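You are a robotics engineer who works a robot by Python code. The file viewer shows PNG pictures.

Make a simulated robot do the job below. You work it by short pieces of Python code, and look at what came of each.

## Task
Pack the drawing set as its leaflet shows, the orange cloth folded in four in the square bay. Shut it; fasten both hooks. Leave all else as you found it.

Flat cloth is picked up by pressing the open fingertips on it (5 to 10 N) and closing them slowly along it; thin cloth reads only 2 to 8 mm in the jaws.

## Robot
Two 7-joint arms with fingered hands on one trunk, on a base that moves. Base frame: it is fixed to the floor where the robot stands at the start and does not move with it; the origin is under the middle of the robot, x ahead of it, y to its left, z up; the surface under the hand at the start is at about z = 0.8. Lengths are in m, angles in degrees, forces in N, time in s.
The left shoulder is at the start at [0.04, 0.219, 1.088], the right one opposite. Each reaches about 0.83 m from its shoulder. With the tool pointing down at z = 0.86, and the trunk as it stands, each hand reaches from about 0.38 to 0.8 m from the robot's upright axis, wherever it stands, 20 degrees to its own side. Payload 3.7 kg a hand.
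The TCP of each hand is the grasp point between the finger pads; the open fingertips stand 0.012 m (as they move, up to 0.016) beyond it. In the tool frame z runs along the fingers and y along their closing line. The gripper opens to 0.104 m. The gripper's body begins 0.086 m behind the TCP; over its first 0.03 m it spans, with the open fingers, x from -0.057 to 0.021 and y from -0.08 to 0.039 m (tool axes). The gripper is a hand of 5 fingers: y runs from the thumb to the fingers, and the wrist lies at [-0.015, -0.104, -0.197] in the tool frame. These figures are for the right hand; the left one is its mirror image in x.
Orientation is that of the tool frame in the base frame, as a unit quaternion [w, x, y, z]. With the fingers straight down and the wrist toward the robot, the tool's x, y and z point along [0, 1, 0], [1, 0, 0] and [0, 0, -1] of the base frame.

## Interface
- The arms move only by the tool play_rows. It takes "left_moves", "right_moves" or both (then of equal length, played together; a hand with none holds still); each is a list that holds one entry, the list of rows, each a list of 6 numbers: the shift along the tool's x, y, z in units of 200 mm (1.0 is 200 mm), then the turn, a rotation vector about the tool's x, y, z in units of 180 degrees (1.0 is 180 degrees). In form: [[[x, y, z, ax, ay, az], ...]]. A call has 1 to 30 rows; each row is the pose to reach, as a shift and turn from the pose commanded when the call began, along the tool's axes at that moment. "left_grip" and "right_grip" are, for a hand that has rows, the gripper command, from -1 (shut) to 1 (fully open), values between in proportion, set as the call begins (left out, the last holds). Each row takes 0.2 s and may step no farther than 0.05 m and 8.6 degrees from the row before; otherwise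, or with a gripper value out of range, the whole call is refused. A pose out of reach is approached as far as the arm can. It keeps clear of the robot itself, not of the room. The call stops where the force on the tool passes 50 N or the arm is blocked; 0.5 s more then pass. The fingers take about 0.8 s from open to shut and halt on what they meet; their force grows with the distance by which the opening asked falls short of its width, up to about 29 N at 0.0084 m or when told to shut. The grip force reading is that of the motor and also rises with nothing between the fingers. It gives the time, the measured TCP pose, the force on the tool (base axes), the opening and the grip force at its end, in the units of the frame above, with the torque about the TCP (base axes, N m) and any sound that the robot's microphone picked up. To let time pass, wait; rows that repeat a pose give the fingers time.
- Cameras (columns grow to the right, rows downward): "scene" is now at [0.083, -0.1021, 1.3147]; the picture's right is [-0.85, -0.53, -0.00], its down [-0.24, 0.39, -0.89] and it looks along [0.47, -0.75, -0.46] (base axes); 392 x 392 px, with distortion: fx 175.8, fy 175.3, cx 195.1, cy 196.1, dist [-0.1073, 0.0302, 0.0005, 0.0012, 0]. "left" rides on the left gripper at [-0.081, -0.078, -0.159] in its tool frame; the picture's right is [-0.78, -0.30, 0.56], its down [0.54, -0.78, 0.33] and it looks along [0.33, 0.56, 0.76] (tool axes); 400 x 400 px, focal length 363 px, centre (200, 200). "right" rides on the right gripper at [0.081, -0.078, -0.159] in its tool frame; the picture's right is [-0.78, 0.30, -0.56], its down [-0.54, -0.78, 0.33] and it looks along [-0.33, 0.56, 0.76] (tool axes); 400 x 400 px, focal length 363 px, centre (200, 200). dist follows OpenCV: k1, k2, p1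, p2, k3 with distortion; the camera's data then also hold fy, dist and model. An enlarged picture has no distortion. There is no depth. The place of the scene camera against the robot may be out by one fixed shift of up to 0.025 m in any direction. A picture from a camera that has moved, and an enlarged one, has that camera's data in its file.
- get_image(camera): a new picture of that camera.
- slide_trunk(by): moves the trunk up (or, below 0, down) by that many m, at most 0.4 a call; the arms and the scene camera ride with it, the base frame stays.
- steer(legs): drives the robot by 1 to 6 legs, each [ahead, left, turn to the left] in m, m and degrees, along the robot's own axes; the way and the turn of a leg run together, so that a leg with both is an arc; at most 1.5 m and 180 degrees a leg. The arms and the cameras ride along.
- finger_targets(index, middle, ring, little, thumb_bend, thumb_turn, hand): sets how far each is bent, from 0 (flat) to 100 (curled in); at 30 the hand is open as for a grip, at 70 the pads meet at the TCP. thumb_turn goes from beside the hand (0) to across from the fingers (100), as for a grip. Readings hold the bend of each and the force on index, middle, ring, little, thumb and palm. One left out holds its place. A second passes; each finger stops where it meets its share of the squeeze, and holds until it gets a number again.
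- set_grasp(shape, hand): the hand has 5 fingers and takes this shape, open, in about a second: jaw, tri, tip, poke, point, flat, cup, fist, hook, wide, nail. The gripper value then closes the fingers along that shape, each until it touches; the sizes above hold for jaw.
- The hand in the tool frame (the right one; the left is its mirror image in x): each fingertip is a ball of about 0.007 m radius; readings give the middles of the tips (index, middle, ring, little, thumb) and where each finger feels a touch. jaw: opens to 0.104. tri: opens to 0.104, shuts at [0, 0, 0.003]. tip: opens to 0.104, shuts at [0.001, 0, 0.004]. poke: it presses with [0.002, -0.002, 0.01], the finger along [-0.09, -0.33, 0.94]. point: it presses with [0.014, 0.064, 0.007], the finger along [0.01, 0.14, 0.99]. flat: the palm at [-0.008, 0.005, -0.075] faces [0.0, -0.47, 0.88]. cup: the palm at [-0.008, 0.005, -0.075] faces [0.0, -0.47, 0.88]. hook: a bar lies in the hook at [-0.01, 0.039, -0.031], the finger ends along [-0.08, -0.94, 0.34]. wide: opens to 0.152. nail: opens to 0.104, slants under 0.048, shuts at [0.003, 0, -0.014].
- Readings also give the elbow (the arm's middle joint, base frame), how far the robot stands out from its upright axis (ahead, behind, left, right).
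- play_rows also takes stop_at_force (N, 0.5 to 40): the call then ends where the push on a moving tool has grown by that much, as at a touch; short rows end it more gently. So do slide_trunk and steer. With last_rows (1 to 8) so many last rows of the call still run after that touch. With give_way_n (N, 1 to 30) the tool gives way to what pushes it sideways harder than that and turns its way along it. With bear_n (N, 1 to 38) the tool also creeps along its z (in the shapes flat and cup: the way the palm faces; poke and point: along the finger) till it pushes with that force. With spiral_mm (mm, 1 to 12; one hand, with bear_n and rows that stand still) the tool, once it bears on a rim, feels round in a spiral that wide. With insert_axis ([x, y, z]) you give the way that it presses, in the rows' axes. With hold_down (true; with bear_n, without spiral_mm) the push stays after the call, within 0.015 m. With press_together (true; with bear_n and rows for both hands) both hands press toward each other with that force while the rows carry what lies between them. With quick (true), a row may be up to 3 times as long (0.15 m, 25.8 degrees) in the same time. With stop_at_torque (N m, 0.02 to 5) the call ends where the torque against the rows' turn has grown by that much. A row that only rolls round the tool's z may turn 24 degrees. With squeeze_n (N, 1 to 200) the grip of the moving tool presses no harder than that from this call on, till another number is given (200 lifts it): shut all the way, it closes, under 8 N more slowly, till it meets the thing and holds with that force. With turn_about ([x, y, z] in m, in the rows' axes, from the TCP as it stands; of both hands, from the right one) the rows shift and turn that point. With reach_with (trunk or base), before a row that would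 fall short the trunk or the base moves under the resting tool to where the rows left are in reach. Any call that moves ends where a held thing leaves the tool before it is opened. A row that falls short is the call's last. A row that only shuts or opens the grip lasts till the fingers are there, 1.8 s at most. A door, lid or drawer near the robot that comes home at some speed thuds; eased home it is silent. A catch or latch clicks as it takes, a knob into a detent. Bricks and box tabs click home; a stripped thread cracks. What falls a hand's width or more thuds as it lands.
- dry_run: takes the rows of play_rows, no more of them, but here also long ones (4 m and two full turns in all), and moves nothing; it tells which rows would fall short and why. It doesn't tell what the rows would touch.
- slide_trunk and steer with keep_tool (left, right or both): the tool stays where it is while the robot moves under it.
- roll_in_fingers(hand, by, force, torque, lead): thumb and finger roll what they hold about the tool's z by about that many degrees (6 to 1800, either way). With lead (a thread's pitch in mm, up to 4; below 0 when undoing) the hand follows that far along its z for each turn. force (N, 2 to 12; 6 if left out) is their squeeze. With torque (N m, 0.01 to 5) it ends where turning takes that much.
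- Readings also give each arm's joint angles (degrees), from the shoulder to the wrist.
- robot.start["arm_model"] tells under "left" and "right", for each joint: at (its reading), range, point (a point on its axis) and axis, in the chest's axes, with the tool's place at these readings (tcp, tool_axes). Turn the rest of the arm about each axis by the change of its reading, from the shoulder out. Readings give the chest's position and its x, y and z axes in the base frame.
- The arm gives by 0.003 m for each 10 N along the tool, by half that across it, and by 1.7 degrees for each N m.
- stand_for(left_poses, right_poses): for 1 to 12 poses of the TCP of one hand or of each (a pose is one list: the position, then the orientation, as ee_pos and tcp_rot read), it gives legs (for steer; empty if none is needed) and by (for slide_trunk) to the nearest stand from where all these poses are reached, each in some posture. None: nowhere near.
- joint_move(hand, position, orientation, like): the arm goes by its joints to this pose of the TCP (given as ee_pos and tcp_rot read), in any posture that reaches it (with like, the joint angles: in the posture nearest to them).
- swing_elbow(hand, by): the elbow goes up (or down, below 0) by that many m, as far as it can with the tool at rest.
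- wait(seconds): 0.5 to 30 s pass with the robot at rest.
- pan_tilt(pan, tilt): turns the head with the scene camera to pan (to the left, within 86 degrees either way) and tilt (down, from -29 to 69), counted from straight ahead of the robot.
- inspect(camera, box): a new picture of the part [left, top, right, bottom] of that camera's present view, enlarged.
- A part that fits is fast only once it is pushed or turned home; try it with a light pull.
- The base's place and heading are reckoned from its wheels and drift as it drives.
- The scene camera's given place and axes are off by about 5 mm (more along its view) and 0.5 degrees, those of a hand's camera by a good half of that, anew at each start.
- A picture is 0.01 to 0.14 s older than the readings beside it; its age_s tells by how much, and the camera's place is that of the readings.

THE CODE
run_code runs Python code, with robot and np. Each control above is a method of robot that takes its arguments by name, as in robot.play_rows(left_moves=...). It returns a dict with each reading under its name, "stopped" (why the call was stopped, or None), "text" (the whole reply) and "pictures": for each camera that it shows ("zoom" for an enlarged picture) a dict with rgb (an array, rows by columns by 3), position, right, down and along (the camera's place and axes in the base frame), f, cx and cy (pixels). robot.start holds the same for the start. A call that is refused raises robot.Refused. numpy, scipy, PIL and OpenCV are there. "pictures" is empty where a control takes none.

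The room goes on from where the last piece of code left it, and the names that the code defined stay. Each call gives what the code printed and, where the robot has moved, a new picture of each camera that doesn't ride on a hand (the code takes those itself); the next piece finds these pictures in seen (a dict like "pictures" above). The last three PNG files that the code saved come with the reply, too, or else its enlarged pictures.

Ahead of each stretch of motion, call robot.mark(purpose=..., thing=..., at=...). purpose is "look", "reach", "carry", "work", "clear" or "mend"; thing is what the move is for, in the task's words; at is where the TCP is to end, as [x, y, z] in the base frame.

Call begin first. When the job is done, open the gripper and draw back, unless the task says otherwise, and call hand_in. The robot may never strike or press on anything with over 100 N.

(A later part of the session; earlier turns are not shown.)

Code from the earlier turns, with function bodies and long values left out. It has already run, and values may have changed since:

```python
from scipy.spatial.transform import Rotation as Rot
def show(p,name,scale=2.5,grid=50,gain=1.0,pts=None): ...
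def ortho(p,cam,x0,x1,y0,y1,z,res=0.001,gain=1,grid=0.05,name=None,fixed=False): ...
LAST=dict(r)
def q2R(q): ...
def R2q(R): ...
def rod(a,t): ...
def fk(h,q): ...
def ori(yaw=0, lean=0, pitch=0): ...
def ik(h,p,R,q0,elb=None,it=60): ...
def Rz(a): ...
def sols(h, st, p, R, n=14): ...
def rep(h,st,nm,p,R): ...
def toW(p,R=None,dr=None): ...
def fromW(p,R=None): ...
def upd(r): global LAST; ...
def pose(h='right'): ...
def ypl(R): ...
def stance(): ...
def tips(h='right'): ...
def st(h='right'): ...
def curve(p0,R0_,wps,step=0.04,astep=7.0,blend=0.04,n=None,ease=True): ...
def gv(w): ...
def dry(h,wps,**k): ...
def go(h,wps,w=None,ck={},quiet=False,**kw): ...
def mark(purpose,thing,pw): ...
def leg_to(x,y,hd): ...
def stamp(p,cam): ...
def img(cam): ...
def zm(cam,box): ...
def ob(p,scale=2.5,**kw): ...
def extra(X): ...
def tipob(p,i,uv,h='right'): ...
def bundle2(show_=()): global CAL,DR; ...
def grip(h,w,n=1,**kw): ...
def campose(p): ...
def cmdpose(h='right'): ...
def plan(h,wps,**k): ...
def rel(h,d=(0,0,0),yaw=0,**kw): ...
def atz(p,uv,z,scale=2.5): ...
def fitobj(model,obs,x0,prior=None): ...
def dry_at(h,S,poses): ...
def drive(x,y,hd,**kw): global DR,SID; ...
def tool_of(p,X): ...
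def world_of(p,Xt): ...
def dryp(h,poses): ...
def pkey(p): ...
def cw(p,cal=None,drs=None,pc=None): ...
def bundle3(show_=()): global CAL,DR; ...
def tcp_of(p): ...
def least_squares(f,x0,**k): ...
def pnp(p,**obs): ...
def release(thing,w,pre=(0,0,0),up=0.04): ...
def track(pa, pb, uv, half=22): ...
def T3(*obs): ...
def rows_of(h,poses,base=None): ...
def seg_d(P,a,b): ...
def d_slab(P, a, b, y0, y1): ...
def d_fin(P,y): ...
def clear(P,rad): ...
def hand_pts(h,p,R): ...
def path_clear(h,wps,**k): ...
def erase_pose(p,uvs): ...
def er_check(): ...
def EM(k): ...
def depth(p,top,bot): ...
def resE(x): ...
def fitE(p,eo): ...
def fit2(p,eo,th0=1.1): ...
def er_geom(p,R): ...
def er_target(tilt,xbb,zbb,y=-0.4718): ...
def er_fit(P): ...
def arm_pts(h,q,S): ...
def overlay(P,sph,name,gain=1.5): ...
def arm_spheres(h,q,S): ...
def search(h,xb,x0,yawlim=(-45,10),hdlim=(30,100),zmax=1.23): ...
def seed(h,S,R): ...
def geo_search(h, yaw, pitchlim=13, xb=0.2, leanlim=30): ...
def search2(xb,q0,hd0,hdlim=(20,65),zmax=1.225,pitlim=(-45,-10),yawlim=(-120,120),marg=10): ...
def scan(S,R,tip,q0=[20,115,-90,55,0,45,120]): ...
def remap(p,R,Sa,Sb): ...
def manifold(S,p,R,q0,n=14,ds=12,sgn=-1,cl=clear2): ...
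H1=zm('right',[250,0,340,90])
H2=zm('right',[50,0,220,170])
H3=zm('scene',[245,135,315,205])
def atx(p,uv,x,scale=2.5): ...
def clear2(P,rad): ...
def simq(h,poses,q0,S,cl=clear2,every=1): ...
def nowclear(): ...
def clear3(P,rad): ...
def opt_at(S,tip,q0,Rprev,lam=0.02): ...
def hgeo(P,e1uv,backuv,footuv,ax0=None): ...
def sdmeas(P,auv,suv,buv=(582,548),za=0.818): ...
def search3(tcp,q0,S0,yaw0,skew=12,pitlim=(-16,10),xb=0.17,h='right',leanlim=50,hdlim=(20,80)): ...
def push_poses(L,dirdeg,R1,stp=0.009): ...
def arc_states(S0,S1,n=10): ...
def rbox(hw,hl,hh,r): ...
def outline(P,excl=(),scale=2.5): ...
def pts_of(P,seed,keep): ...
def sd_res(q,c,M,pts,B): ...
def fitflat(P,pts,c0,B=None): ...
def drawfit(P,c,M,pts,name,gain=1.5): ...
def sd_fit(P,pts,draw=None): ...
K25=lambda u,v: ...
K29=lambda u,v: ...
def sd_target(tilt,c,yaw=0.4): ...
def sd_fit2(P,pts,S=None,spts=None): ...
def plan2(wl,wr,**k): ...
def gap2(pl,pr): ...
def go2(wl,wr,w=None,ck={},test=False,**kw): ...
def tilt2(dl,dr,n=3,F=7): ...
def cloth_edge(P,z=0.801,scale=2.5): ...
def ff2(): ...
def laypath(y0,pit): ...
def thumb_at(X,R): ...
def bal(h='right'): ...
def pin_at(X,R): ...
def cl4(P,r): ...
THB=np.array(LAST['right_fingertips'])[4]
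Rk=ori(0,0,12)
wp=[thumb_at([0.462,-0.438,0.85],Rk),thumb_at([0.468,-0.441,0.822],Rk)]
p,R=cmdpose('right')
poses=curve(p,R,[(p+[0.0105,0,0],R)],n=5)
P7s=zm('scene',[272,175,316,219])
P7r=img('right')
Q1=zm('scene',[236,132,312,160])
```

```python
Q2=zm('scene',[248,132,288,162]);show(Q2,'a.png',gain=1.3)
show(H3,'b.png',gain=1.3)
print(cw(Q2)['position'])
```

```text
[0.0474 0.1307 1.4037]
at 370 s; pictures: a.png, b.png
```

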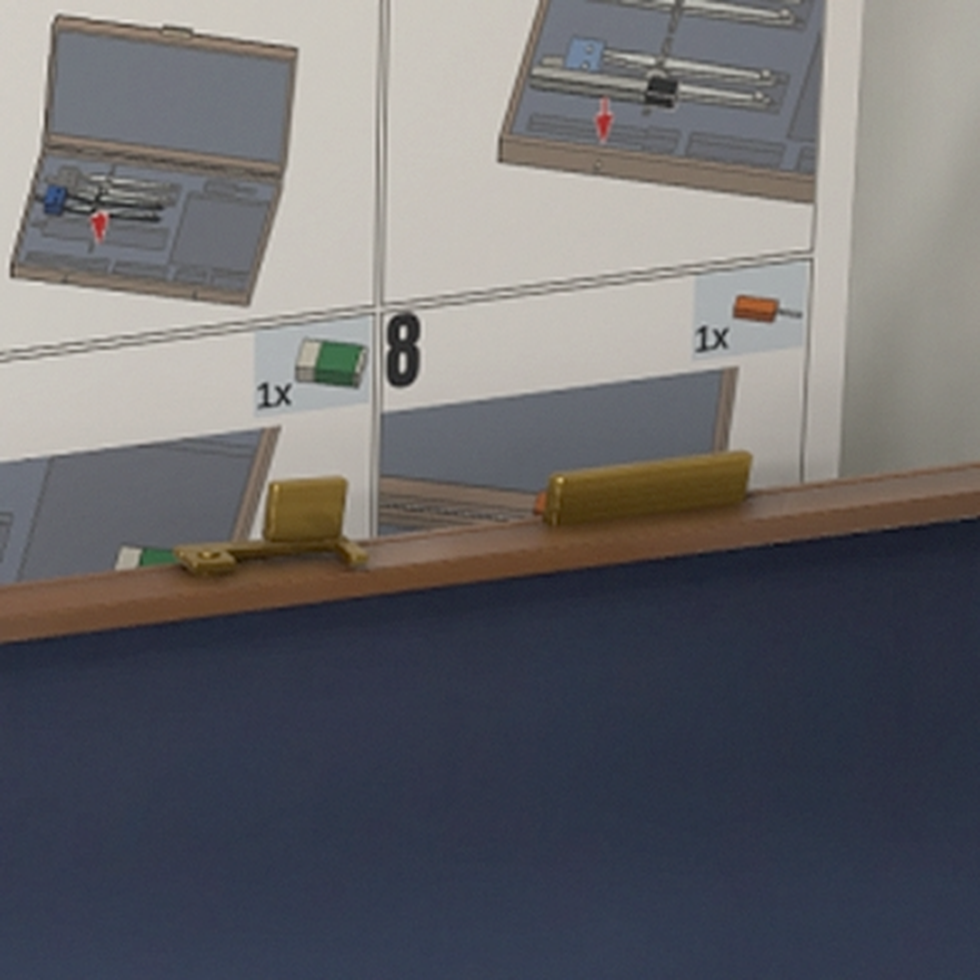

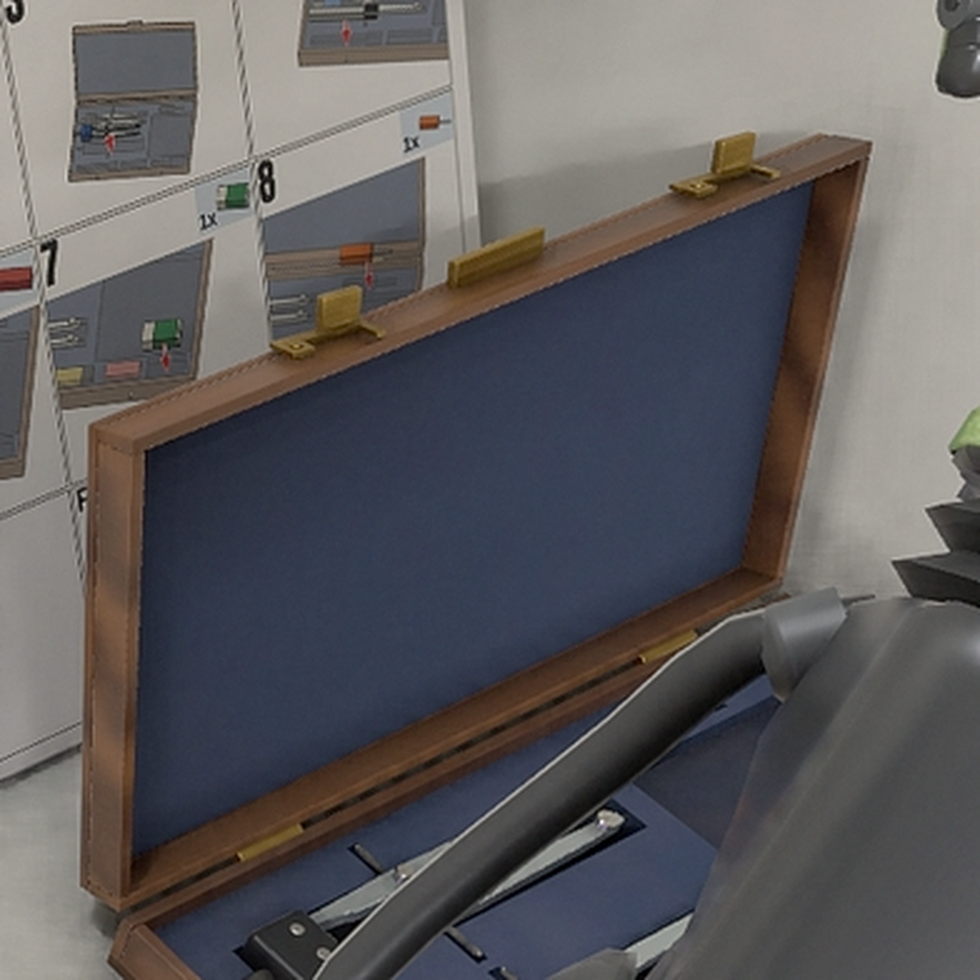

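```python
HG=np.array([0.556,0,0.8238])
def lidf(X,a):  # radial, normal (to outside), y
    a=np.radians(a);er=np.array([-np.cos(a),0,np.sin(a)]);en=np.array([np.sin(a),0,np.cos(a)]);d=np.array(X)-HG
    return np.array([d@er,d@en,X[1]]).round(4)
O=dict(rimR=[(Q1,(920,476),2.5),(H3,(871,142),2.5),(H1,(902,343),2.5)],
 topR=[(H3,(822,134),2.5),(H1,(882,140),2.5)],
 rimL=[(Q1,(62,585),2.5),(H3,(131,440),2.5)],
 lip_tl=[(Q2,(555,481),2.5),(H3,(457,263),2.5)],lip_tr=[(Q2,(751,455),2.5),(H3,(544,231),2.5)],lip_bl=[(Q2,(555,526),2.5),(H3,(457,288),2.5),(H2,(627,25),2.5)],
 piv2=[(H1,(228,152),2.5),(H3,(697,185),2.5),(Q1,(717,481),2.5)],
 tab2_tl=[(H1,(420,80),2.5),(H3,(722,145),2.5),(Q1,(753,448),2.5)],tab2_tr=[(H1,(551,118),2.5),(H3,(755,134),2.5),(Q1,(792,444),2.5)],
 claw2=[(H1,(468,298),2.5),(H3,(776,173),2.5),(Q1,(800,484),2.5)],
 piv1=[(Q2,(208,553),2.5),(H3,(296,345),2.5)],claw1=[(Q2,(360,560),2.5),(H3,(381,334),2.5),(H2,(315,74),2.5)])
XO={}
for n,obs in O.items():
    X,e=T3(*obs);XO[n]=X;print(n,X,e)
d=XO['rimR']-HG;A0=np.degrees(np.arctan2(d[2],-d[0]));print('angle',A0)
for n,X in XO.items(): print(n,lidf(X,A0))
```

```text
rimR [ 0.6077 -0.5021  0.9896] [0.0003, 0.0006, 0.0003]
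topR [ 0.625  -0.5034  0.9831] [0.001, 0.001]
rimL [ 0.6048 -0.1723  0.9914] [0.0001, 0.0001]
lip_tl [ 0.6186 -0.3164  0.9961] [0.0, 0.0]
lip_tr [ 0.6188 -0.3559  0.9956] [0.0006, 0.0006]
lip_bl [ 0.6181 -0.3198  0.9864] [0.0002, 0.0007, 0.0006]
piv2 [ 0.6183 -0.4282  0.9904] [0.0005, 0.0009, 0.001]
tab2_tl [ 0.6234 -0.4413  0.9988] [0.0004, 0.0009, 0.0007]
tab2_tr [ 0.6212 -0.4541  1.0001] [0.0003, 0.0007, 0.0004]
claw2 [ 0.608  -0.4526  0.9925] [0.0004, 0.0007, 0.0003]
piv1 [ 0.6156 -0.2476  0.9916] [0.0003, 0.0003]
claw1 [ 0.608  -0.2744  0.9913] [0.0005, 0.0008, 0.0003]
angle 107.31859977795675
rimR [ 0.1737  0.     -0.5021]
topR [ 0.1726  0.0185 -0.5034]
rimL [ 0.1745 -0.0033 -0.1723]
lip_tl [ 0.1831  0.0085 -0.3164]
lip_tr [ 0.1827  0.0088 -0.3559]
lip_bl [ 0.1737  0.0109 -0.3198]
piv2 [ 0.1776  0.0099 -0.4282]
tab2_tl [ 0.1871  0.0122 -0.4413]
tab2_tr [ 0.1877  0.0098 -0.4541]
claw2 [ 0.1765 -0.0006 -0.4526]
piv1 [ 0.1779  0.0069 -0.2476]
claw1 [ 0.1754 -0.0002 -0.2744]
at 370 s; pictures: none, as the robot has not moved
```

```python
def lax(a):
    a=np.radians(a);return np.array([-np.cos(a),0,np.sin(a)]),np.array([np.sin(a),0,np.cos(a)])
YL=-0.340
def lidR(a,psi,beta):
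    er,en=lax(a);return Rot.from_rotvec(-np.radians(beta)*en).as_matrix()@ori(0,0,90-a+psi)
def lidP(a,r,n,y=YL):
    er,en=lax(a);return HG+er*r+en*n+[0,y,0]
IXo=np.array([0,0.0225,0.004]);THo=np.array([0,-0.0245,0.0035])
def lid_ix(a,r,n,psi,beta,y=YL): R=lidR(a,psi,beta);return (lidP(a,r,n,y)-R@IXo,R)
def lid_th(a,r,n,psi,beta,y=YL): R=lidR(a,psi,beta);return (lidP(a,r,n,y)-R@THo,R)
def inlid(X,a):
    er,en=lax(a);d=np.atleast_2d(X)-HG;return np.c_[d@er,d@en,np.atleast_2d(X)[:,1]]
def boxd(Q,lo,hi):
    d=np.maximum(np.array(lo)-Q,Q-np.array(hi));return np.linalg.norm(np.maximum(d,0),axis=1)+np.minimum(d.max(1),0)
def lid_clear(p,R,a):
    P,r=hand_pts('right',p,R);k=np.r_[2,3,6:len(r)];P=P[k];r=r[k];Q=inlid(P,a)
    o={'lid':boxd(Q,[0,0,-0.507],[0.172,0.018,-0.1775])-r,'lip':boxd(Q,[0.17,0.008,-0.362],[0.184,0.014,-0.322])-r,'h2':boxd(Q,[0.17,0,-0.46],[0.188,0.018,-0.428])-r,'h1':boxd(Q,[0.17,0,-0.28],[0.188,0.018,-0.248])-r,
       'table':boxd(P,[0.336,-0.52,0.76],[0.957,0.273,0.8002])-r,'wall':P[:,1]+0.533-r}
    return {n:(round(float(v.min()),3),int(k[v.argmin()])) for n,v in o.items()}
A0=107.3
key=[(A0,lid_ix(A0,0.168,0.029,20,12)),(95,lid_ix(95,0.167,0.026,10,13)),(80,lid_ix(80,0.167,0.026,0,15)),(65,lid_th(65,0.167,-0.008,-7,18)),(50,lid_th(50,0.167,-0.008,-14,21)),(35,lid_th(35,0.167,-0.008,-21,24)),(20,lid_th(20,0.167,-0.008,-27,27)),(9,lid_th(9,0.167,-0.008,-31,30)),(6,lid_th(6,0.183,0.001,-33,30)),(0,lid_th(0,0.183,0.0,-37,30))]
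for a,(p,R) in key:
    print(a,p.round(3),ypl(R).round(0),'ix',inlid(p+R@IXo,a).round(3),'th',inlid(p+R@THo,a).round(3),lid_clear(p,R,a))
p,R=cmdpose('right')
app=[(p+[-0.002,0.002,0.025],R),(np.array([0.50,-0.385,0.95]),ori(0,5,8)),(lidP(A0,0.215,-0.005),lidR(A0,20,12)),(key[0][1][0]+lax(A0)[0]*0.035,key[0][1][1]),key[0][1]]
path_clear('right',app[:3])
ps=curve(p,R,app,blend=0.02);print(len(ps))
d=robot.dry_run(right_moves=[rows_of('right',ps+[k[1] for k in key[1:]])]);print(d['text'][:600])
q=simq('right',ps+[k[1] for k in key[1:]],LAST['right_joint angles'],stance(),cl=lambda P,r:{'wall':P[:,1]+0.533-r,'table':boxd(P,[0.336,-0.52,0.76],[0.957,0.273,0.8002])-r})
print({j['range'][0] for j in []}, [j['range'] for j in robot.start['arm_model']['right']['joints']] if 'joints' in robot.start['arm_model']['right'] else robot.start['arm_model']['right'])
```

```text
107.3 [ 0.611 -0.341  0.979] [ 4. 11.  2.] ix [[ 0.168  0.029 -0.34 ]] th [[ 0.153 -0.015 -0.343]] {'lid': (0.03, 8), 'lip': (0.018, 8), 'h2': (0.061, 10), 'h1': (0.046, 2), 'table': (0.202, 6), 'wall': (0.148, 10)}
95 [ 0.574 -0.34   0.99 ] [ 1. 13.  5.] ix [[ 0.167  0.026 -0.34 ]] th [[ 0.16  -0.02  -0.342]] {'lid': (0.032, 8), 'lip': (0.02, 8), 'h2': (0.065, 10), 'h1': (0.046, 2), 'table': (0.21, 6), 'wall': (0.15, 10)}
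80 [ 0.53  -0.339  0.993] [-3. 15. 10.] ix [[ 0.167  0.026 -0.34 ]] th [[ 0.167 -0.021 -0.34 ]] {'lid': (0.033, 8), 'lip': (0.022, 8), 'h2': (0.069, 10), 'h1': (0.047, 2), 'table': (0.208, 6), 'wall': (0.154, 10)}
65 [ 0.5   -0.34   0.983] [-8. 16. 19.] ix [[ 0.161  0.039 -0.342]] th [[ 0.167 -0.008 -0.34 ]] {'lid': (0.034, 8), 'lip': (0.027, 8), 'h2': (0.071, 10), 'h1': (0.044, 6), 'table': (0.189, 6), 'wall': (0.156, 10)}
50 [ 0.463 -0.341  0.961] [-14.  16.  28.] ix [[ 0.156  0.037 -0.344]] th [[ 0.167 -0.008 -0.34 ]] {'lid': (0.032, 6), 'lip': (0.027, 6), 'h2': (0.071, 10), 'h1': (0.04, 6), 'table': (0.158, 6), 'wall': (0.157, 10)}
35 [ 0.433 -0.342  0.93 ] [-20.  13.  36.] ix [[ 0.151  0.036 -0.347]] th [[ 0.167 -0.008 -0.34 ]] {'lid': (0.03, 6), 'lip': (0.023, 6), 'h2': (0.072, 10), 'h1': (0.035, 6), 'table': (0.118, 6), 'wall': (0.158, 10)}
20 [ 0.411 -0.344  0.893] [-26.   9.  45.] ix [[ 0.148  0.034 -0.35 ]] th [[ 0.167 -0.008 -0.34 ]] {'lid': (0.027, 6), 'lip': (0.02, 6), 'h2': (0.072, 10), 'h1': (0.031, 6), 'table': (0.072, 6), 'wall': (0.158, 10)}
9 [ 0.402 -0.345  0.863] [-30.   4.  51.] ix [[ 0.146  0.032 -0.352]] th [[ 0.167 -0.008 -0.34 ]] {'lid': (0.025, 6), 'lip': (0.018, 6), 'h2': (0.072, 10), 'h1': (0.028, 6), 'table': (0.035, 6), 'wall': (0.159, 10)}
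6 [ 0.385 -0.345  0.865] [-30.   3.  52.] ix [[ 0.16   0.04  -0.353]] th [[ 0.183  0.001 -0.34 ]] {'lid': (0.041, 6), 'lip': (0.029, 6), 'h2': (0.081, 9), 'h1': (0.038, 6), 'table': (0.037, 6), 'wall': (0.158, 10)}
0 [ 0.383 -0.346  0.845] [-30.  -0.  53.] ix [[ 0.158  0.037 -0.354]] th [[ 0.183  0.    -0.34 ]] {'lid': (0.04, 6), 'lip': (0.029, 6), 'h2': (0.078, 9), 'h1': (0.038, 6), 'table': (0.016, 6), 'wall': (0.155, 10)}
{'back': 0.299, 'right': 0.023, 'sheet': 0.092, 'fin': 0.098, 'lid': 0.01}
11
every row is in reach
right fingertips at the last pose, as now bent (base frame): [[0.249, -0.47, 0.855], [0.209, -0.435, 0.87], [0.19, -0.439, 0.873], [0.177, -0.442, 0.876], [0.235, -0.454, 0.83]]
0 err 0.0000 tcp [ 0.495 -0.439  0.842] [  2.  69.  -7.  60.  98. -30. -32.] elb [ 0.086 -0.358  1.09 ] {'wall': (0.025, 16), 'table': (0.026, 4)}
1 err 0.0001 tcp [ 0.496 -0.426  0.874] [ -3.  77.  -8.  69.  95. -28. -19.] elb [ 0.081 -0.371  1.126] {'wall': (0.042, 16), 'table': (0.059, 4)}
2 err 0.0001 tcp [ 0.497 -0.409  0.905] [ -5.  84. -10.  76.  90. -27.  -6.] elb [ 0.082 -0.378  1.165] {'wall': (0.064, 16), 'table': (0.091, 4)}
3 err 0.0000 tcp [ 0.499 -0.392  0.936] [ -6.  90. -10.  81.  85. -28.   5.] elb [ 0.085 -0.379  1.198] {'wall': (0.085, 16), 'table': (0.122, 4)}
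4 err 0.0000 tcp [ 0.516 -0.379  0.961] [  8.  78.  -5.  81.  70. -47.   3.] elb [ 0.094 -0.371  1.142] {'wall': (0.1, 25), 'table': (0.147, 4)}
5 err 0.0000 tcp [ 0.544 -0.368  0.981] [ 29.  72. -15.  77.  64. -57.  -1.] elb [ 0.13  -0.353  1.12 ] {'wall': (0.116, 10), 'table': (0.167, 4)}
6 err 0.0000 tcp [ 0.571 -0.357  1.   ] [ 43.  65. -20.  71.  57. -65.  -5.] elb [ 0.168 -0.331  1.113] {'wall': (0.129, 10), 'table': (0.187, 4)}
7 err 0.0000 tcp [ 0.599 -0.346  1.019] [ 54.  59. -24.  63.  52. -69.  -9.] elb [ 0.205 -0.307  1.119] {'wall': (0.142, 10), 'table': (0.207, 4)}
8 err 0.0000 tcp [ 0.618 -0.341  1.015] [ 59.  55. -26.  57.  49. -69. -11.] elb [ 0.226 -0.29   1.122] {'wall': (0.149, 10), 'table': (0.203, 4)}
9 err 0.0000 tcp [ 0.615 -0.341  0.99 ] [ 55.  55. -26.  58.  50. -66. -11.] elb [ 0.218 -0.292  1.111] {'wall': (0.148, 10), 'table': (0.178, 4)}
10 err 0.0000 tcp [ 0.611 -0.341  0.979] [ 53.  56. -26.  59.  50. -65. -10.] elb [ 0.213 -0.295  1.105] {'wall': (0.148, 10), 'table': (0.167, 4)}
11 err 0.0000 tcp [ 0.574 -0.34   0.99 ] [ 41.  64. -22.  76.  51. -64.   2.] elb [ 0.168 -0.329  1.106] {'wall': (0.142, 25), 'table': (0.177, 4)}
12 err 0.0000 tcp [ 0.53  -0.339  0.993] [ 20.  77. -15.  93.  49. -55.  21.] elb [ 0.108 -0.366  1.14 ] {'wall': (0.105, 25), 'table': (0.178, 4)}
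13 err 0.0000 tcp [ 0.5   -0.34   0.983] [ -5. 101. -18. 105.  27. -37.  70.] elb [ 0.089 -0.374  1.254] {'wall': (0.097, 25), 'table': (0.165, 4)}
14 err 0.0001 tcp [ 0.463 -0.341  0.961] [ 12. 101. -46. 114.  -3. -45.  98.] elb [ 0.069 -0.379  1.252] {'wall': (0.092, 25), 'table': (0.141, 4)}
15 err 0.0000 tcp [ 0.433 -0.342  0.93 ] [ 13.  98. -59. 117. -22. -59. 117.] elb [ 0.07  -0.381  1.232] {'wall': (0.09, 25), 'table': (0.105, 5)}
16 err 0.0000 tcp [ 0.411 -0.344  0.893] [ 11.  90. -66. 113. -36. -74. 130.] elb [ 0.078 -0.38   1.186] {'wall': (0.091, 25), 'table': (0.063, 5)}
17 err 0.0001 tcp [ 0.402 -0.345  0.863] [  8.  82. -68. 107. -43. -83. 136.] elb [ 0.082 -0.374  1.141] {'wall': (0.097, 25), 'table': (0.03, 5)}
18 err 0.0000 tcp [ 0.385 -0.345  0.865] [  7.  83. -69. 109. -44. -86. 140.] elb [ 0.079 -0.375  1.146] {'wall': (0.096, 25), 'table': (0.031, 5)}
19 err 0.0000 tcp [ 0.383 -0.346  0.845] [  6.  79. -70. 104. -47. -87. 144.] elb [ 0.079 -0.371  1.126] {'wall': (0.1, 25), 'table': (0.011, 5)}
set() {'at': [123.24, 73.69, -61.15, 94.48, 90.9, -115.26, 20.68], 'range': [[-66.0, 170.0], [-23.0, 147.0], [-147.0, 147.0], [2.0, 144.0], [-164.0, 164.0], [-115.0, 115.0], [-172.0, 172.0]], 'point': [[0.0388, -0.1483, 0.0009], [0.0388, -0.2168, 0.0011], [0.0611, -0.3081, 0.016], [0.122, -0.5162, 0.0679], [0.1666, -0.5048, 0.152], [0.2498, -0.4407, 0.3211], [0.2829, -0.4408, 0.2772]], 'axis': [[0.0, -1.0, 0.0021], [0.549, -0.0018, -0.8358], [0.2347, -0.9594, 0.1562], [-0.8679, -0.1345, 0.4781], [0.4181, 0.322, 0.8494], [0.2818, -0.9349, 0.2157], [0.6027, -0.0025, -0.798]], 'slides': [False, False, False, False, False, False, False], 'tcp': [0.3544, -0.4263, 0.1239], 'tool_axes': [[0.0, 1.0, -0.0031], [1.0, 0.0, 0.001], [0.001, -0.0031, -1.0]], 'ax': array([[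 0.    , -1.    ,  0.0021],
       [ 0.549 , -0.0018, -0.8358],
       [ 0.2347, -0.9594,  0.1562],
       [-0.8679, -0.1345,  0.4781],
       [ 0.4181,  0.322 ,  0.8494],
       [ 0.2818, -0.9349,  0.2157],
       [ 0.6027, -0.0025, -0.798 ]]), 'pt': array([[ 0.0388, -0.1483,  0.0009],
       [ 0.0388, -0.2168,  0.0011],
       [ 0.0611, -0.3081,  0.016 ],
       [ 0.122 , -0.5162,  0.0679],
       [ 0.1666, -0.5048,  0.152 ],
       [ 0.2498, -0.4407,  0.3211],
       [ 0.2829, -0.4408,  0.2772]]), 'R': array([[ 0.    ,  1.    ,  0.001 ],
       [ 1.    ,  0.    , -0.0031],
       [-0.0031,  0.001 , -1.    ]])}
at 370 s; pictures: scene
```

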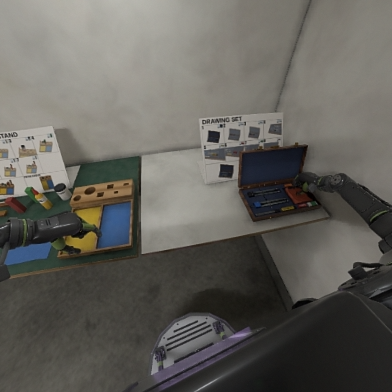

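```python
p,R=cmdpose('right')
g0=lid_ix(A0,0.168,0.031,20,12)
pre=(g0[0]+lax(A0)[0]*0.045,g0[1])
app=[(p+[0,0,0.02],R),(np.array([0.505,-0.41,0.92]),ori(1,3,10)),(np.array([0.56,-0.365,1.022]),ori(3,9,4)),pre]
m=9
for pp,RR in curve(p,R,app,blend=0.02):
    P,r_=hand_pts('right',pp,RR);Q=inlid(P,A0);m=min(m,(boxd(Q,[0,0,-0.507],[0.188,0.018,-0.1775])-r_).min())
print('lid gap',m)
mark('reach','lid',g0[0])
if dry('right',app,blend=0.02) and m>0.012:
    r=go('right',app,ck=dict(blend=0.02))
    L1=img('right');L1s=zm('scene',[240,165,316,228]);L1z=zm('right',[60,200,230,370])
    show(L1,'a.png',gain=1.4);show(L1s,'b.png',gain=1.5);show(L1z,'c.png',gain=1.4)
```

```text
lid gap 0.006933558037369204
9 rows: every row is in reach
at 370 s; pictures: scene
```

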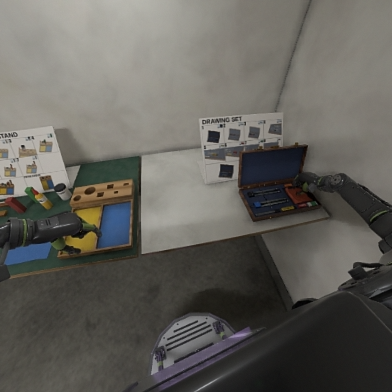

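```python
pre=(g0[0]+lax(A0)[0]*0.047,g0[1])
app=[(p+[0,0,0.02],R),(np.array([0.503,-0.41,0.92]),ori(1,3,10)),(np.array([0.548,-0.368,1.032]),ori(3,9,4)),pre]
m=9
for pp,RR in curve(p,R,app,blend=0.02,step=0.01):
    P,r_=hand_pts('right',pp,RR);Q=inlid(P,A0);m=min(m,(boxd(Q,[0,0,-0.507],[0.184,0.018,-0.1775])-r_).min())
print('lid gap',m)
if dry('right',app,blend=0.02) and m>0.012:
    r=go('right',app,ck=dict(blend=0.02))
    L1=img('right');L1s=zm('scene',[240,165,316,228]);L1z=zm('right',[60,200,230,370])
    show(L1,'a.png',gain=1.4);show(L1s,'b.png',gain=1.5);show(L1z,'c.png',gain=1.4)
```

```text
lid gap 0.011985557273205459
10 rows: every row is in reach
at 370 s; pictures: scene
```

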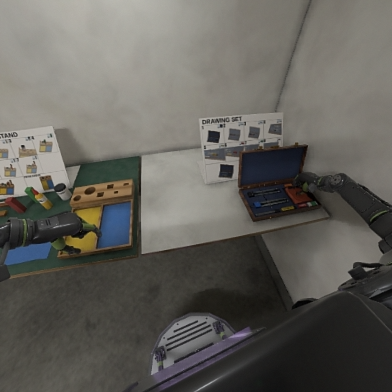

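```python
r=go('right',app,ck=dict(blend=0.02))
L1=img('right');L1s=zm('scene',[240,165,316,228]);L1z=zm('right',[60,200,230,370])
show(L1,'a.png',gain=1.4);show(L1s,'b.png',gain=1.5);show(L1z,'c.png',gain=1.4)
```

```text
t 372.5 stop None | right p [ 0.6266 -0.341   1.0237] ypl [ 3.7 11.4  2.4] F [ 0.5 -0.1  0. ] w 0.0178 gf 0.0 ff [0.1, 0.0, 0.1, 0.1, 0.0, 0.1]
   q [62.9, 53.4, -27.8, 54.5, 48.4, -69.4, -12.5] elbow [ 0.235 -0.285  1.131] stance [-0.066  0.136 10.195  1.202]
   extra {"right joints allow a turn about the tool's z of": [90.0, -30.0]}
at 373 s; pictures: scene, a.png, b.png, c.png
```

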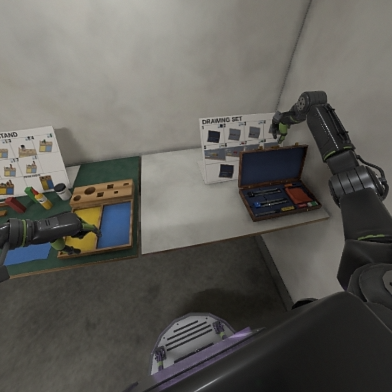

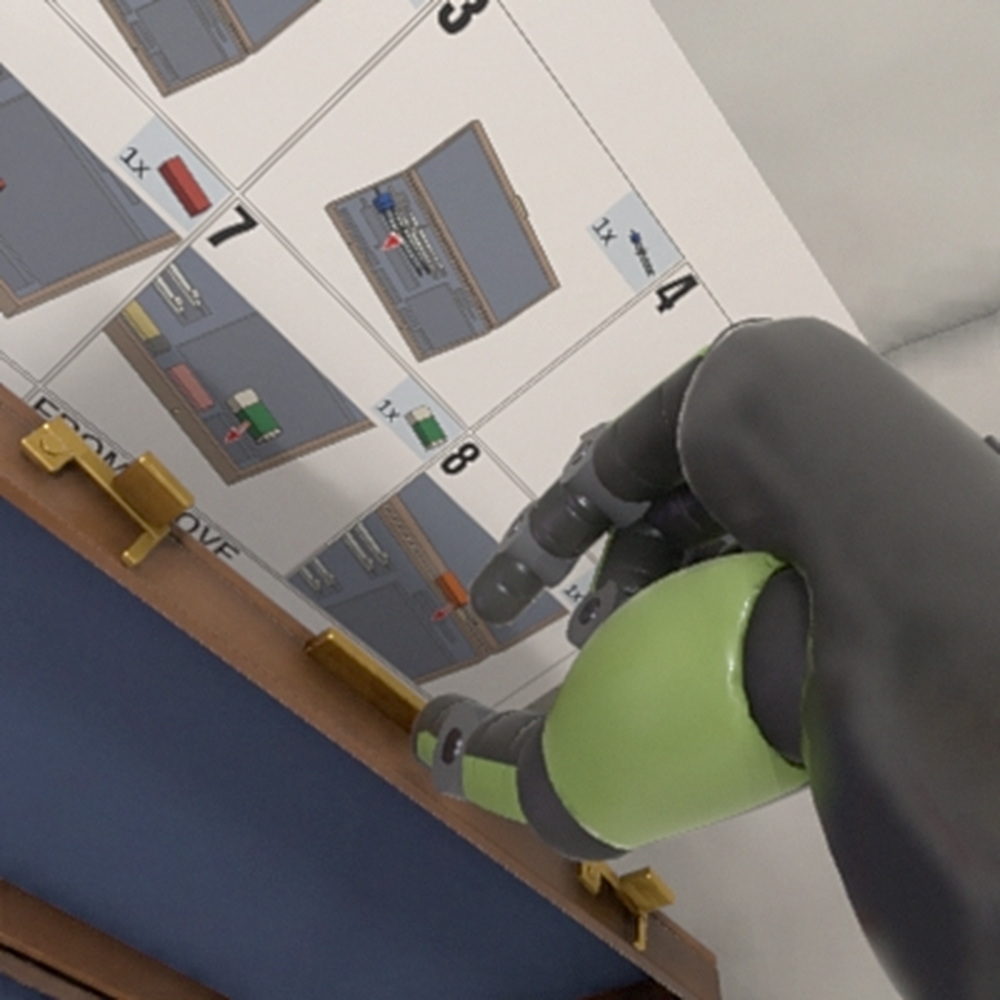

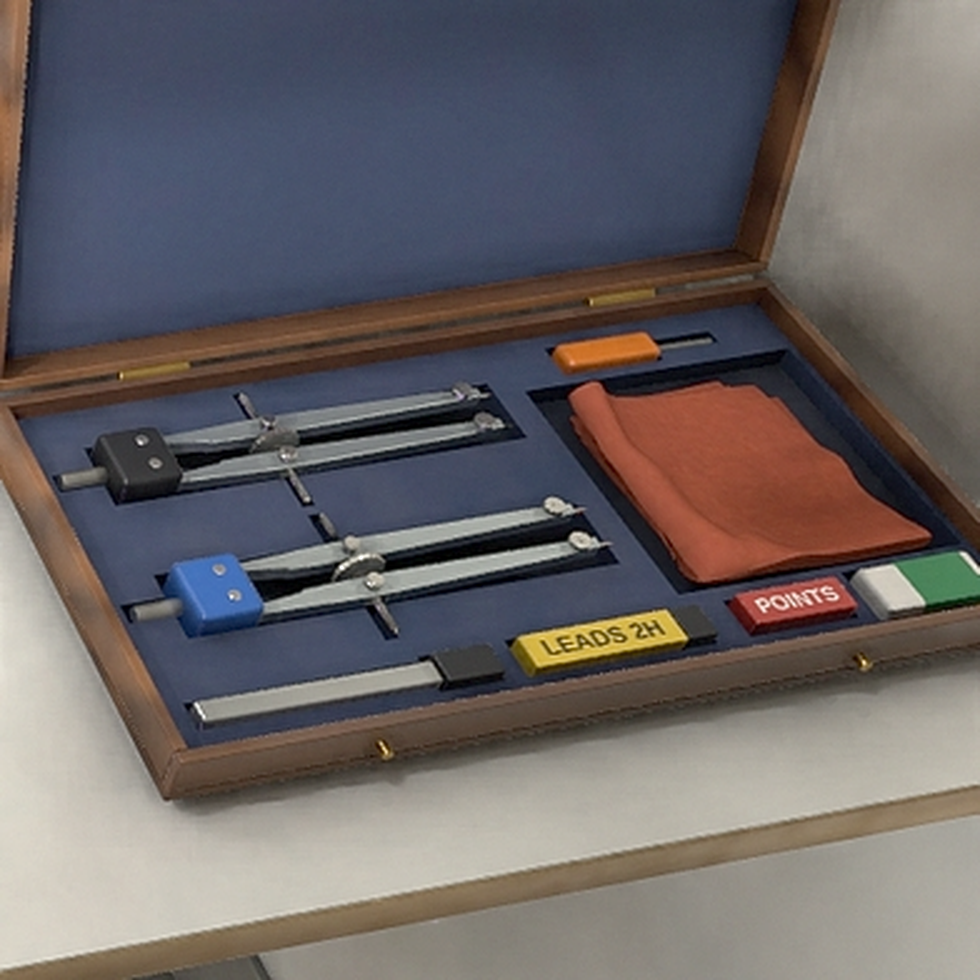

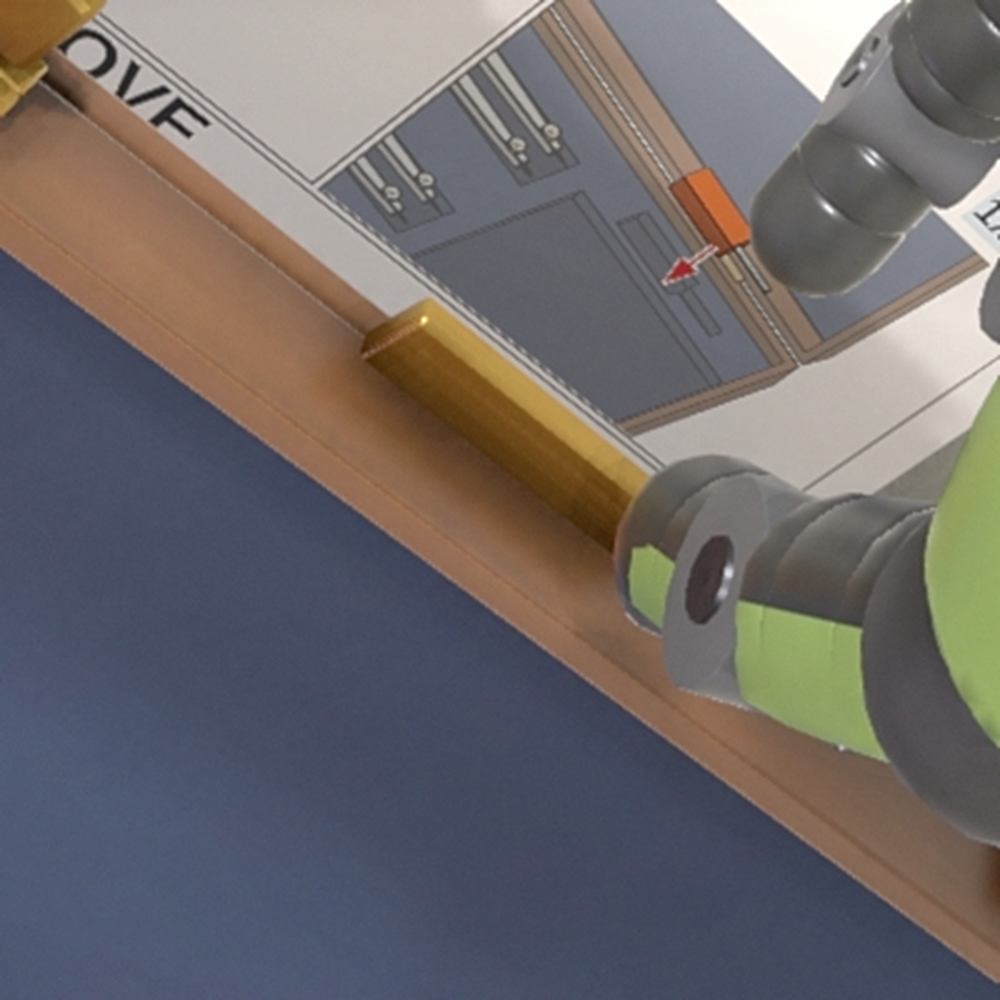

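```python
show(zm('scene',[196,108,290,190]),'a.png',gain=1.2)
show(zm('left',[125,0,195,55]),'b.png',gain=1.6)
O=dict(lip_bl=[(L1z,(362,355),2.5),(H2,(627,25),2.5),(Q2,(555,526),2.5)],lip_tl=[(L1z,(423,321),2.5),(Q2,(555,481),2.5),(H3,(457,263),2.5)],
 piv1=[(L1,(46,443),2.5),(Q2,(208,553),2.5),(H3,(296,345),2.5)],claw1=[(L1,(130,558),2.5),(H2,(315,74),2.5)],claw2=[(L1,(640,945),2.5),(H1,(468,298),2.5)],piv2=[(L1,(591,877),2.5),(H1,(228,152),2.5)],
 tab2_tl=[(L1,(648,872),2.5),(H1,(420,80),2.5)],tab2_tr=[(L1,(671,903),2.5),(H1,(551,118),2.5)])
for n,obs in O.items():
    X,e=T3(*obs);XO[n]=X;print(n,X,e,lidf(X,A0))
def onplane(P,uv,X0,nrm):
    c=cw(P);a=np.array(c['position']);b=atz(P,uv,0.9);d=b-a;return a+d*((X0-a)@nrm)/(d@nrm)
er,en=lax(A0)
for uv in [(0,203),(500,573),(999,940)]: print('rim outer',lidf(onplane(L1z,uv,HG,en),A0))
for uv in [(0,250),(500,620),(999,985)]: print('rim inner',lidf(onplane(L1z,uv,HG,en),A0))
for uv in [(100,75),(300,250)]: print('top edge',lidf(onplane(L1z,uv,HG+er*0.171,er),A0))
for uv in [(362,355),(600,545)]: print('lip root',lidf(onplane(L1z,uv,HG+er*0.171,er),A0))
```

```text
lip_bl [ 0.6191 -0.3201  0.9863] [0.001, 0.0007, 0.0004] [ 0.1739  0.0119 -0.3201]
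lip_tl [ 0.6226 -0.3209  0.993 ] [0.0008, 0.0011, 0.0012] [ 0.1814  0.0133 -0.3209]
piv1 [ 0.6188 -0.2506  0.9891] [0.0006, 0.0006, 0.0011] [ 0.1765  0.0108 -0.2506]
claw1 [ 0.6071 -0.2739  0.9985] [0.0004, 0.0004] [ 0.182  -0.0032 -0.2739]
claw2 [ 0.6089 -0.4517  0.9932] [0.0007, 0.0007] [ 0.1775  0.0001 -0.4517]
piv2 [ 0.6188 -0.4298  0.9887] [0.0001, 0.0001] [ 0.1761  0.0109 -0.4298]
tab2_tl [ 0.6242 -0.4404  0.9997] [0.001, 0.001] [ 0.1882  0.0128 -0.4404]
tab2_tr [ 0.6225 -0.4552  0.998 ] [0.0007, 0.0007] [ 0.1861  0.0117 -0.4552]
rim outer [ 0.1753 -0.     -0.2823]
rim outer [ 0.176 -0.    -0.342]
rim outer [ 0.1771 -0.     -0.4212]
rim inner [ 0.1706 -0.     -0.2858]
rim inner [ 0.1706  0.     -0.3474]
rim inner [ 0.1712  0.     -0.4293]
top edge [ 0.171   0.0232 -0.2861]
top edge [ 0.171   0.0218 -0.3122]
lip root [ 0.171   0.0159 -0.3227]
lip root [ 0.171   0.0155 -0.3577]
at 373 s; pictures: a.png, b.png
```

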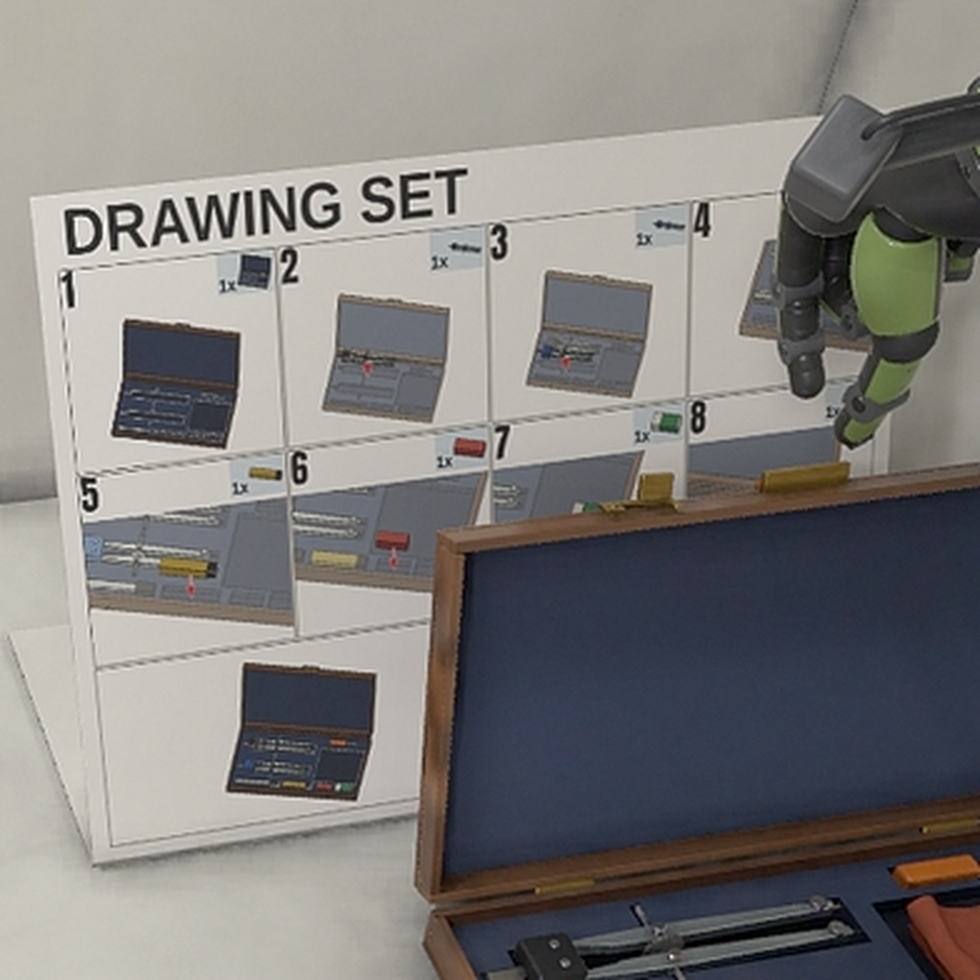

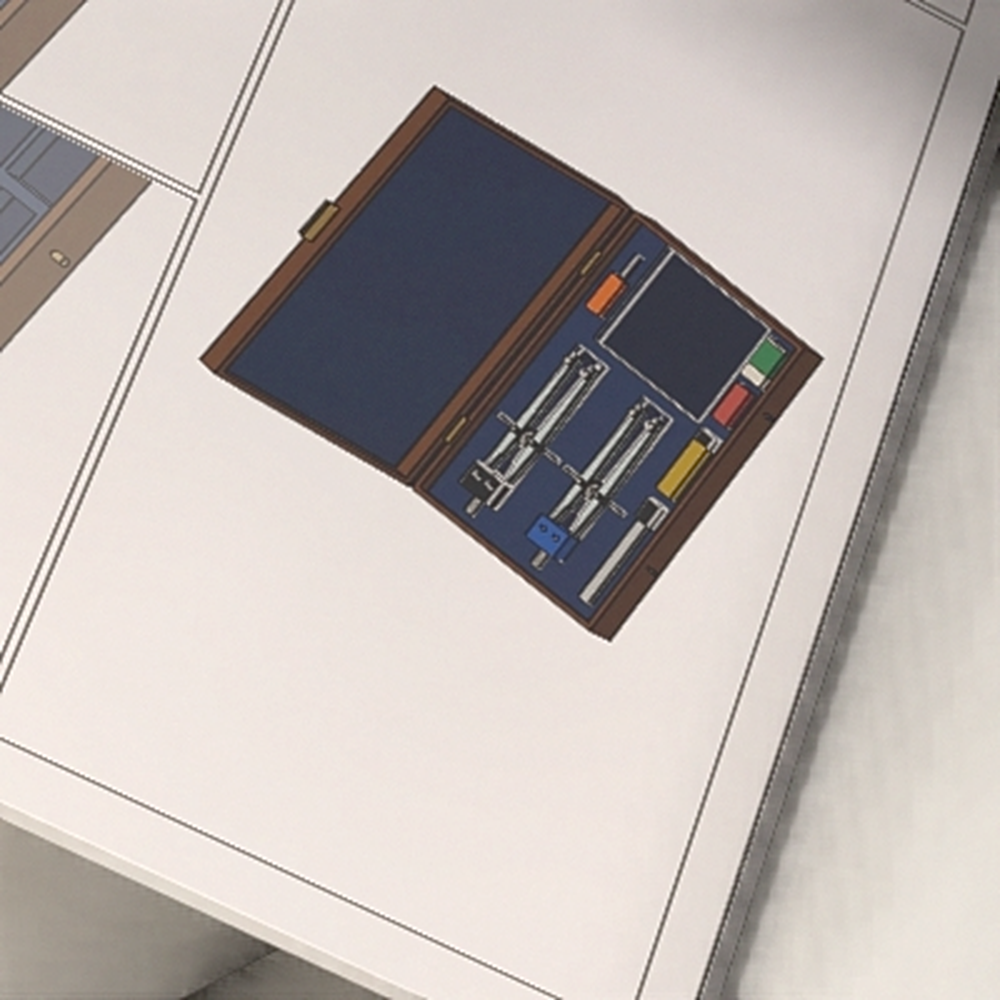

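```python
A0=108.0
g0=lid_ix(A0,0.166,0.031,20,12)
mark('reach','lid',g0[0])
r=go('right',[g0],w=0.032,ck=dict(step=0.016));print(inlid(tips('right')[[0,4]],A0).round(4),np.array(LAST['right_fingertips'])[[0,4]])
IXo=np.array(LAST['right_fingertips'])[0];THo=np.array(LAST['right_fingertips'])[4]
ph1=[lid_ix(102,0.165,0.0265,16,12.5),lid_ix(95,0.165,0.0265,10,13),lid_ix(87,0.165,0.0265,5,14),lid_ix(80,0.165,0.0265,0,15),lid_th(70,0.164,-0.016,-5,17),lid_th(62,0.164,-0.012,-9,19)]
if max(LAST['right_finger forces'])<0.6:
    mark('work','lid',lid_th(0,0.183,0.0,-37,30)[0])
    r=go('right',ph1,ck=dict(step=0.012,astep=3.5,blend=0.01));print(inlid(tips('right')[[0,4]],62).round(4),LAST.get('right_touch'))
L2=img('right');L2s=zm('scene',[236,140,326,230])
show(L2,'a.png',gain=1.4);show(L2s,'b.png',gain=1.5)
```

```text
t 373.8 stop None | right p [ 0.6157 -0.3421  0.9747] ypl [ 3.8 11.1  1.8] F [-0.  -0.2  0.3] w 0.0305 gf 0.0 ff [0.1, 0.0, 0.0, 0.1, 0.0, 0.0]
   q [53.8, 55.0, -26.3, 58.2, 49.9, -64.8, -10.0] elbow [ 0.217 -0.296  1.106] stance [-0.066  0.136 10.195  1.202]
   extra {"right joints allow a turn about the tool's z of": [100.0, -30.0]}
[[ 0.1657  0.0331 -0.3411]
 [ 0.1509 -0.0117 -0.3436]] [[ 0.0002  0.0229  0.0043]
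 [ 0.0008 -0.0244  0.0029]]
t 376.9 stop None | right p [ 0.4906 -0.3404  0.9744] ypl [-9.  16.8 20.1] F [-0.2 -0.6 -0.1] w 0.0296 gf 0.1 ff [0.0, 0.1, 0.0, 0.0, 0.4, 0.1]
   q [5.8, 98.4, -28.9, 107.6, 21.5, -39.5, 71.7] elbow [ 0.08  -0.379  1.242] stance [-0.066  0.136 10.195  1.204]
   extra {'right_touch': [None, None, None, None, [0.0006, -0.0169, 0.0015]], "right joints allow a turn about the tool's z of": [220.0, -330.0]}
[[ 0.1555  0.0341 -0.3433]
 [ 0.1648 -0.0126 -0.3401]] [None, None, None, None, [0.0006, -0.0169, 0.0015]]
at 377 s; pictures: scene, a.png, b.png
```

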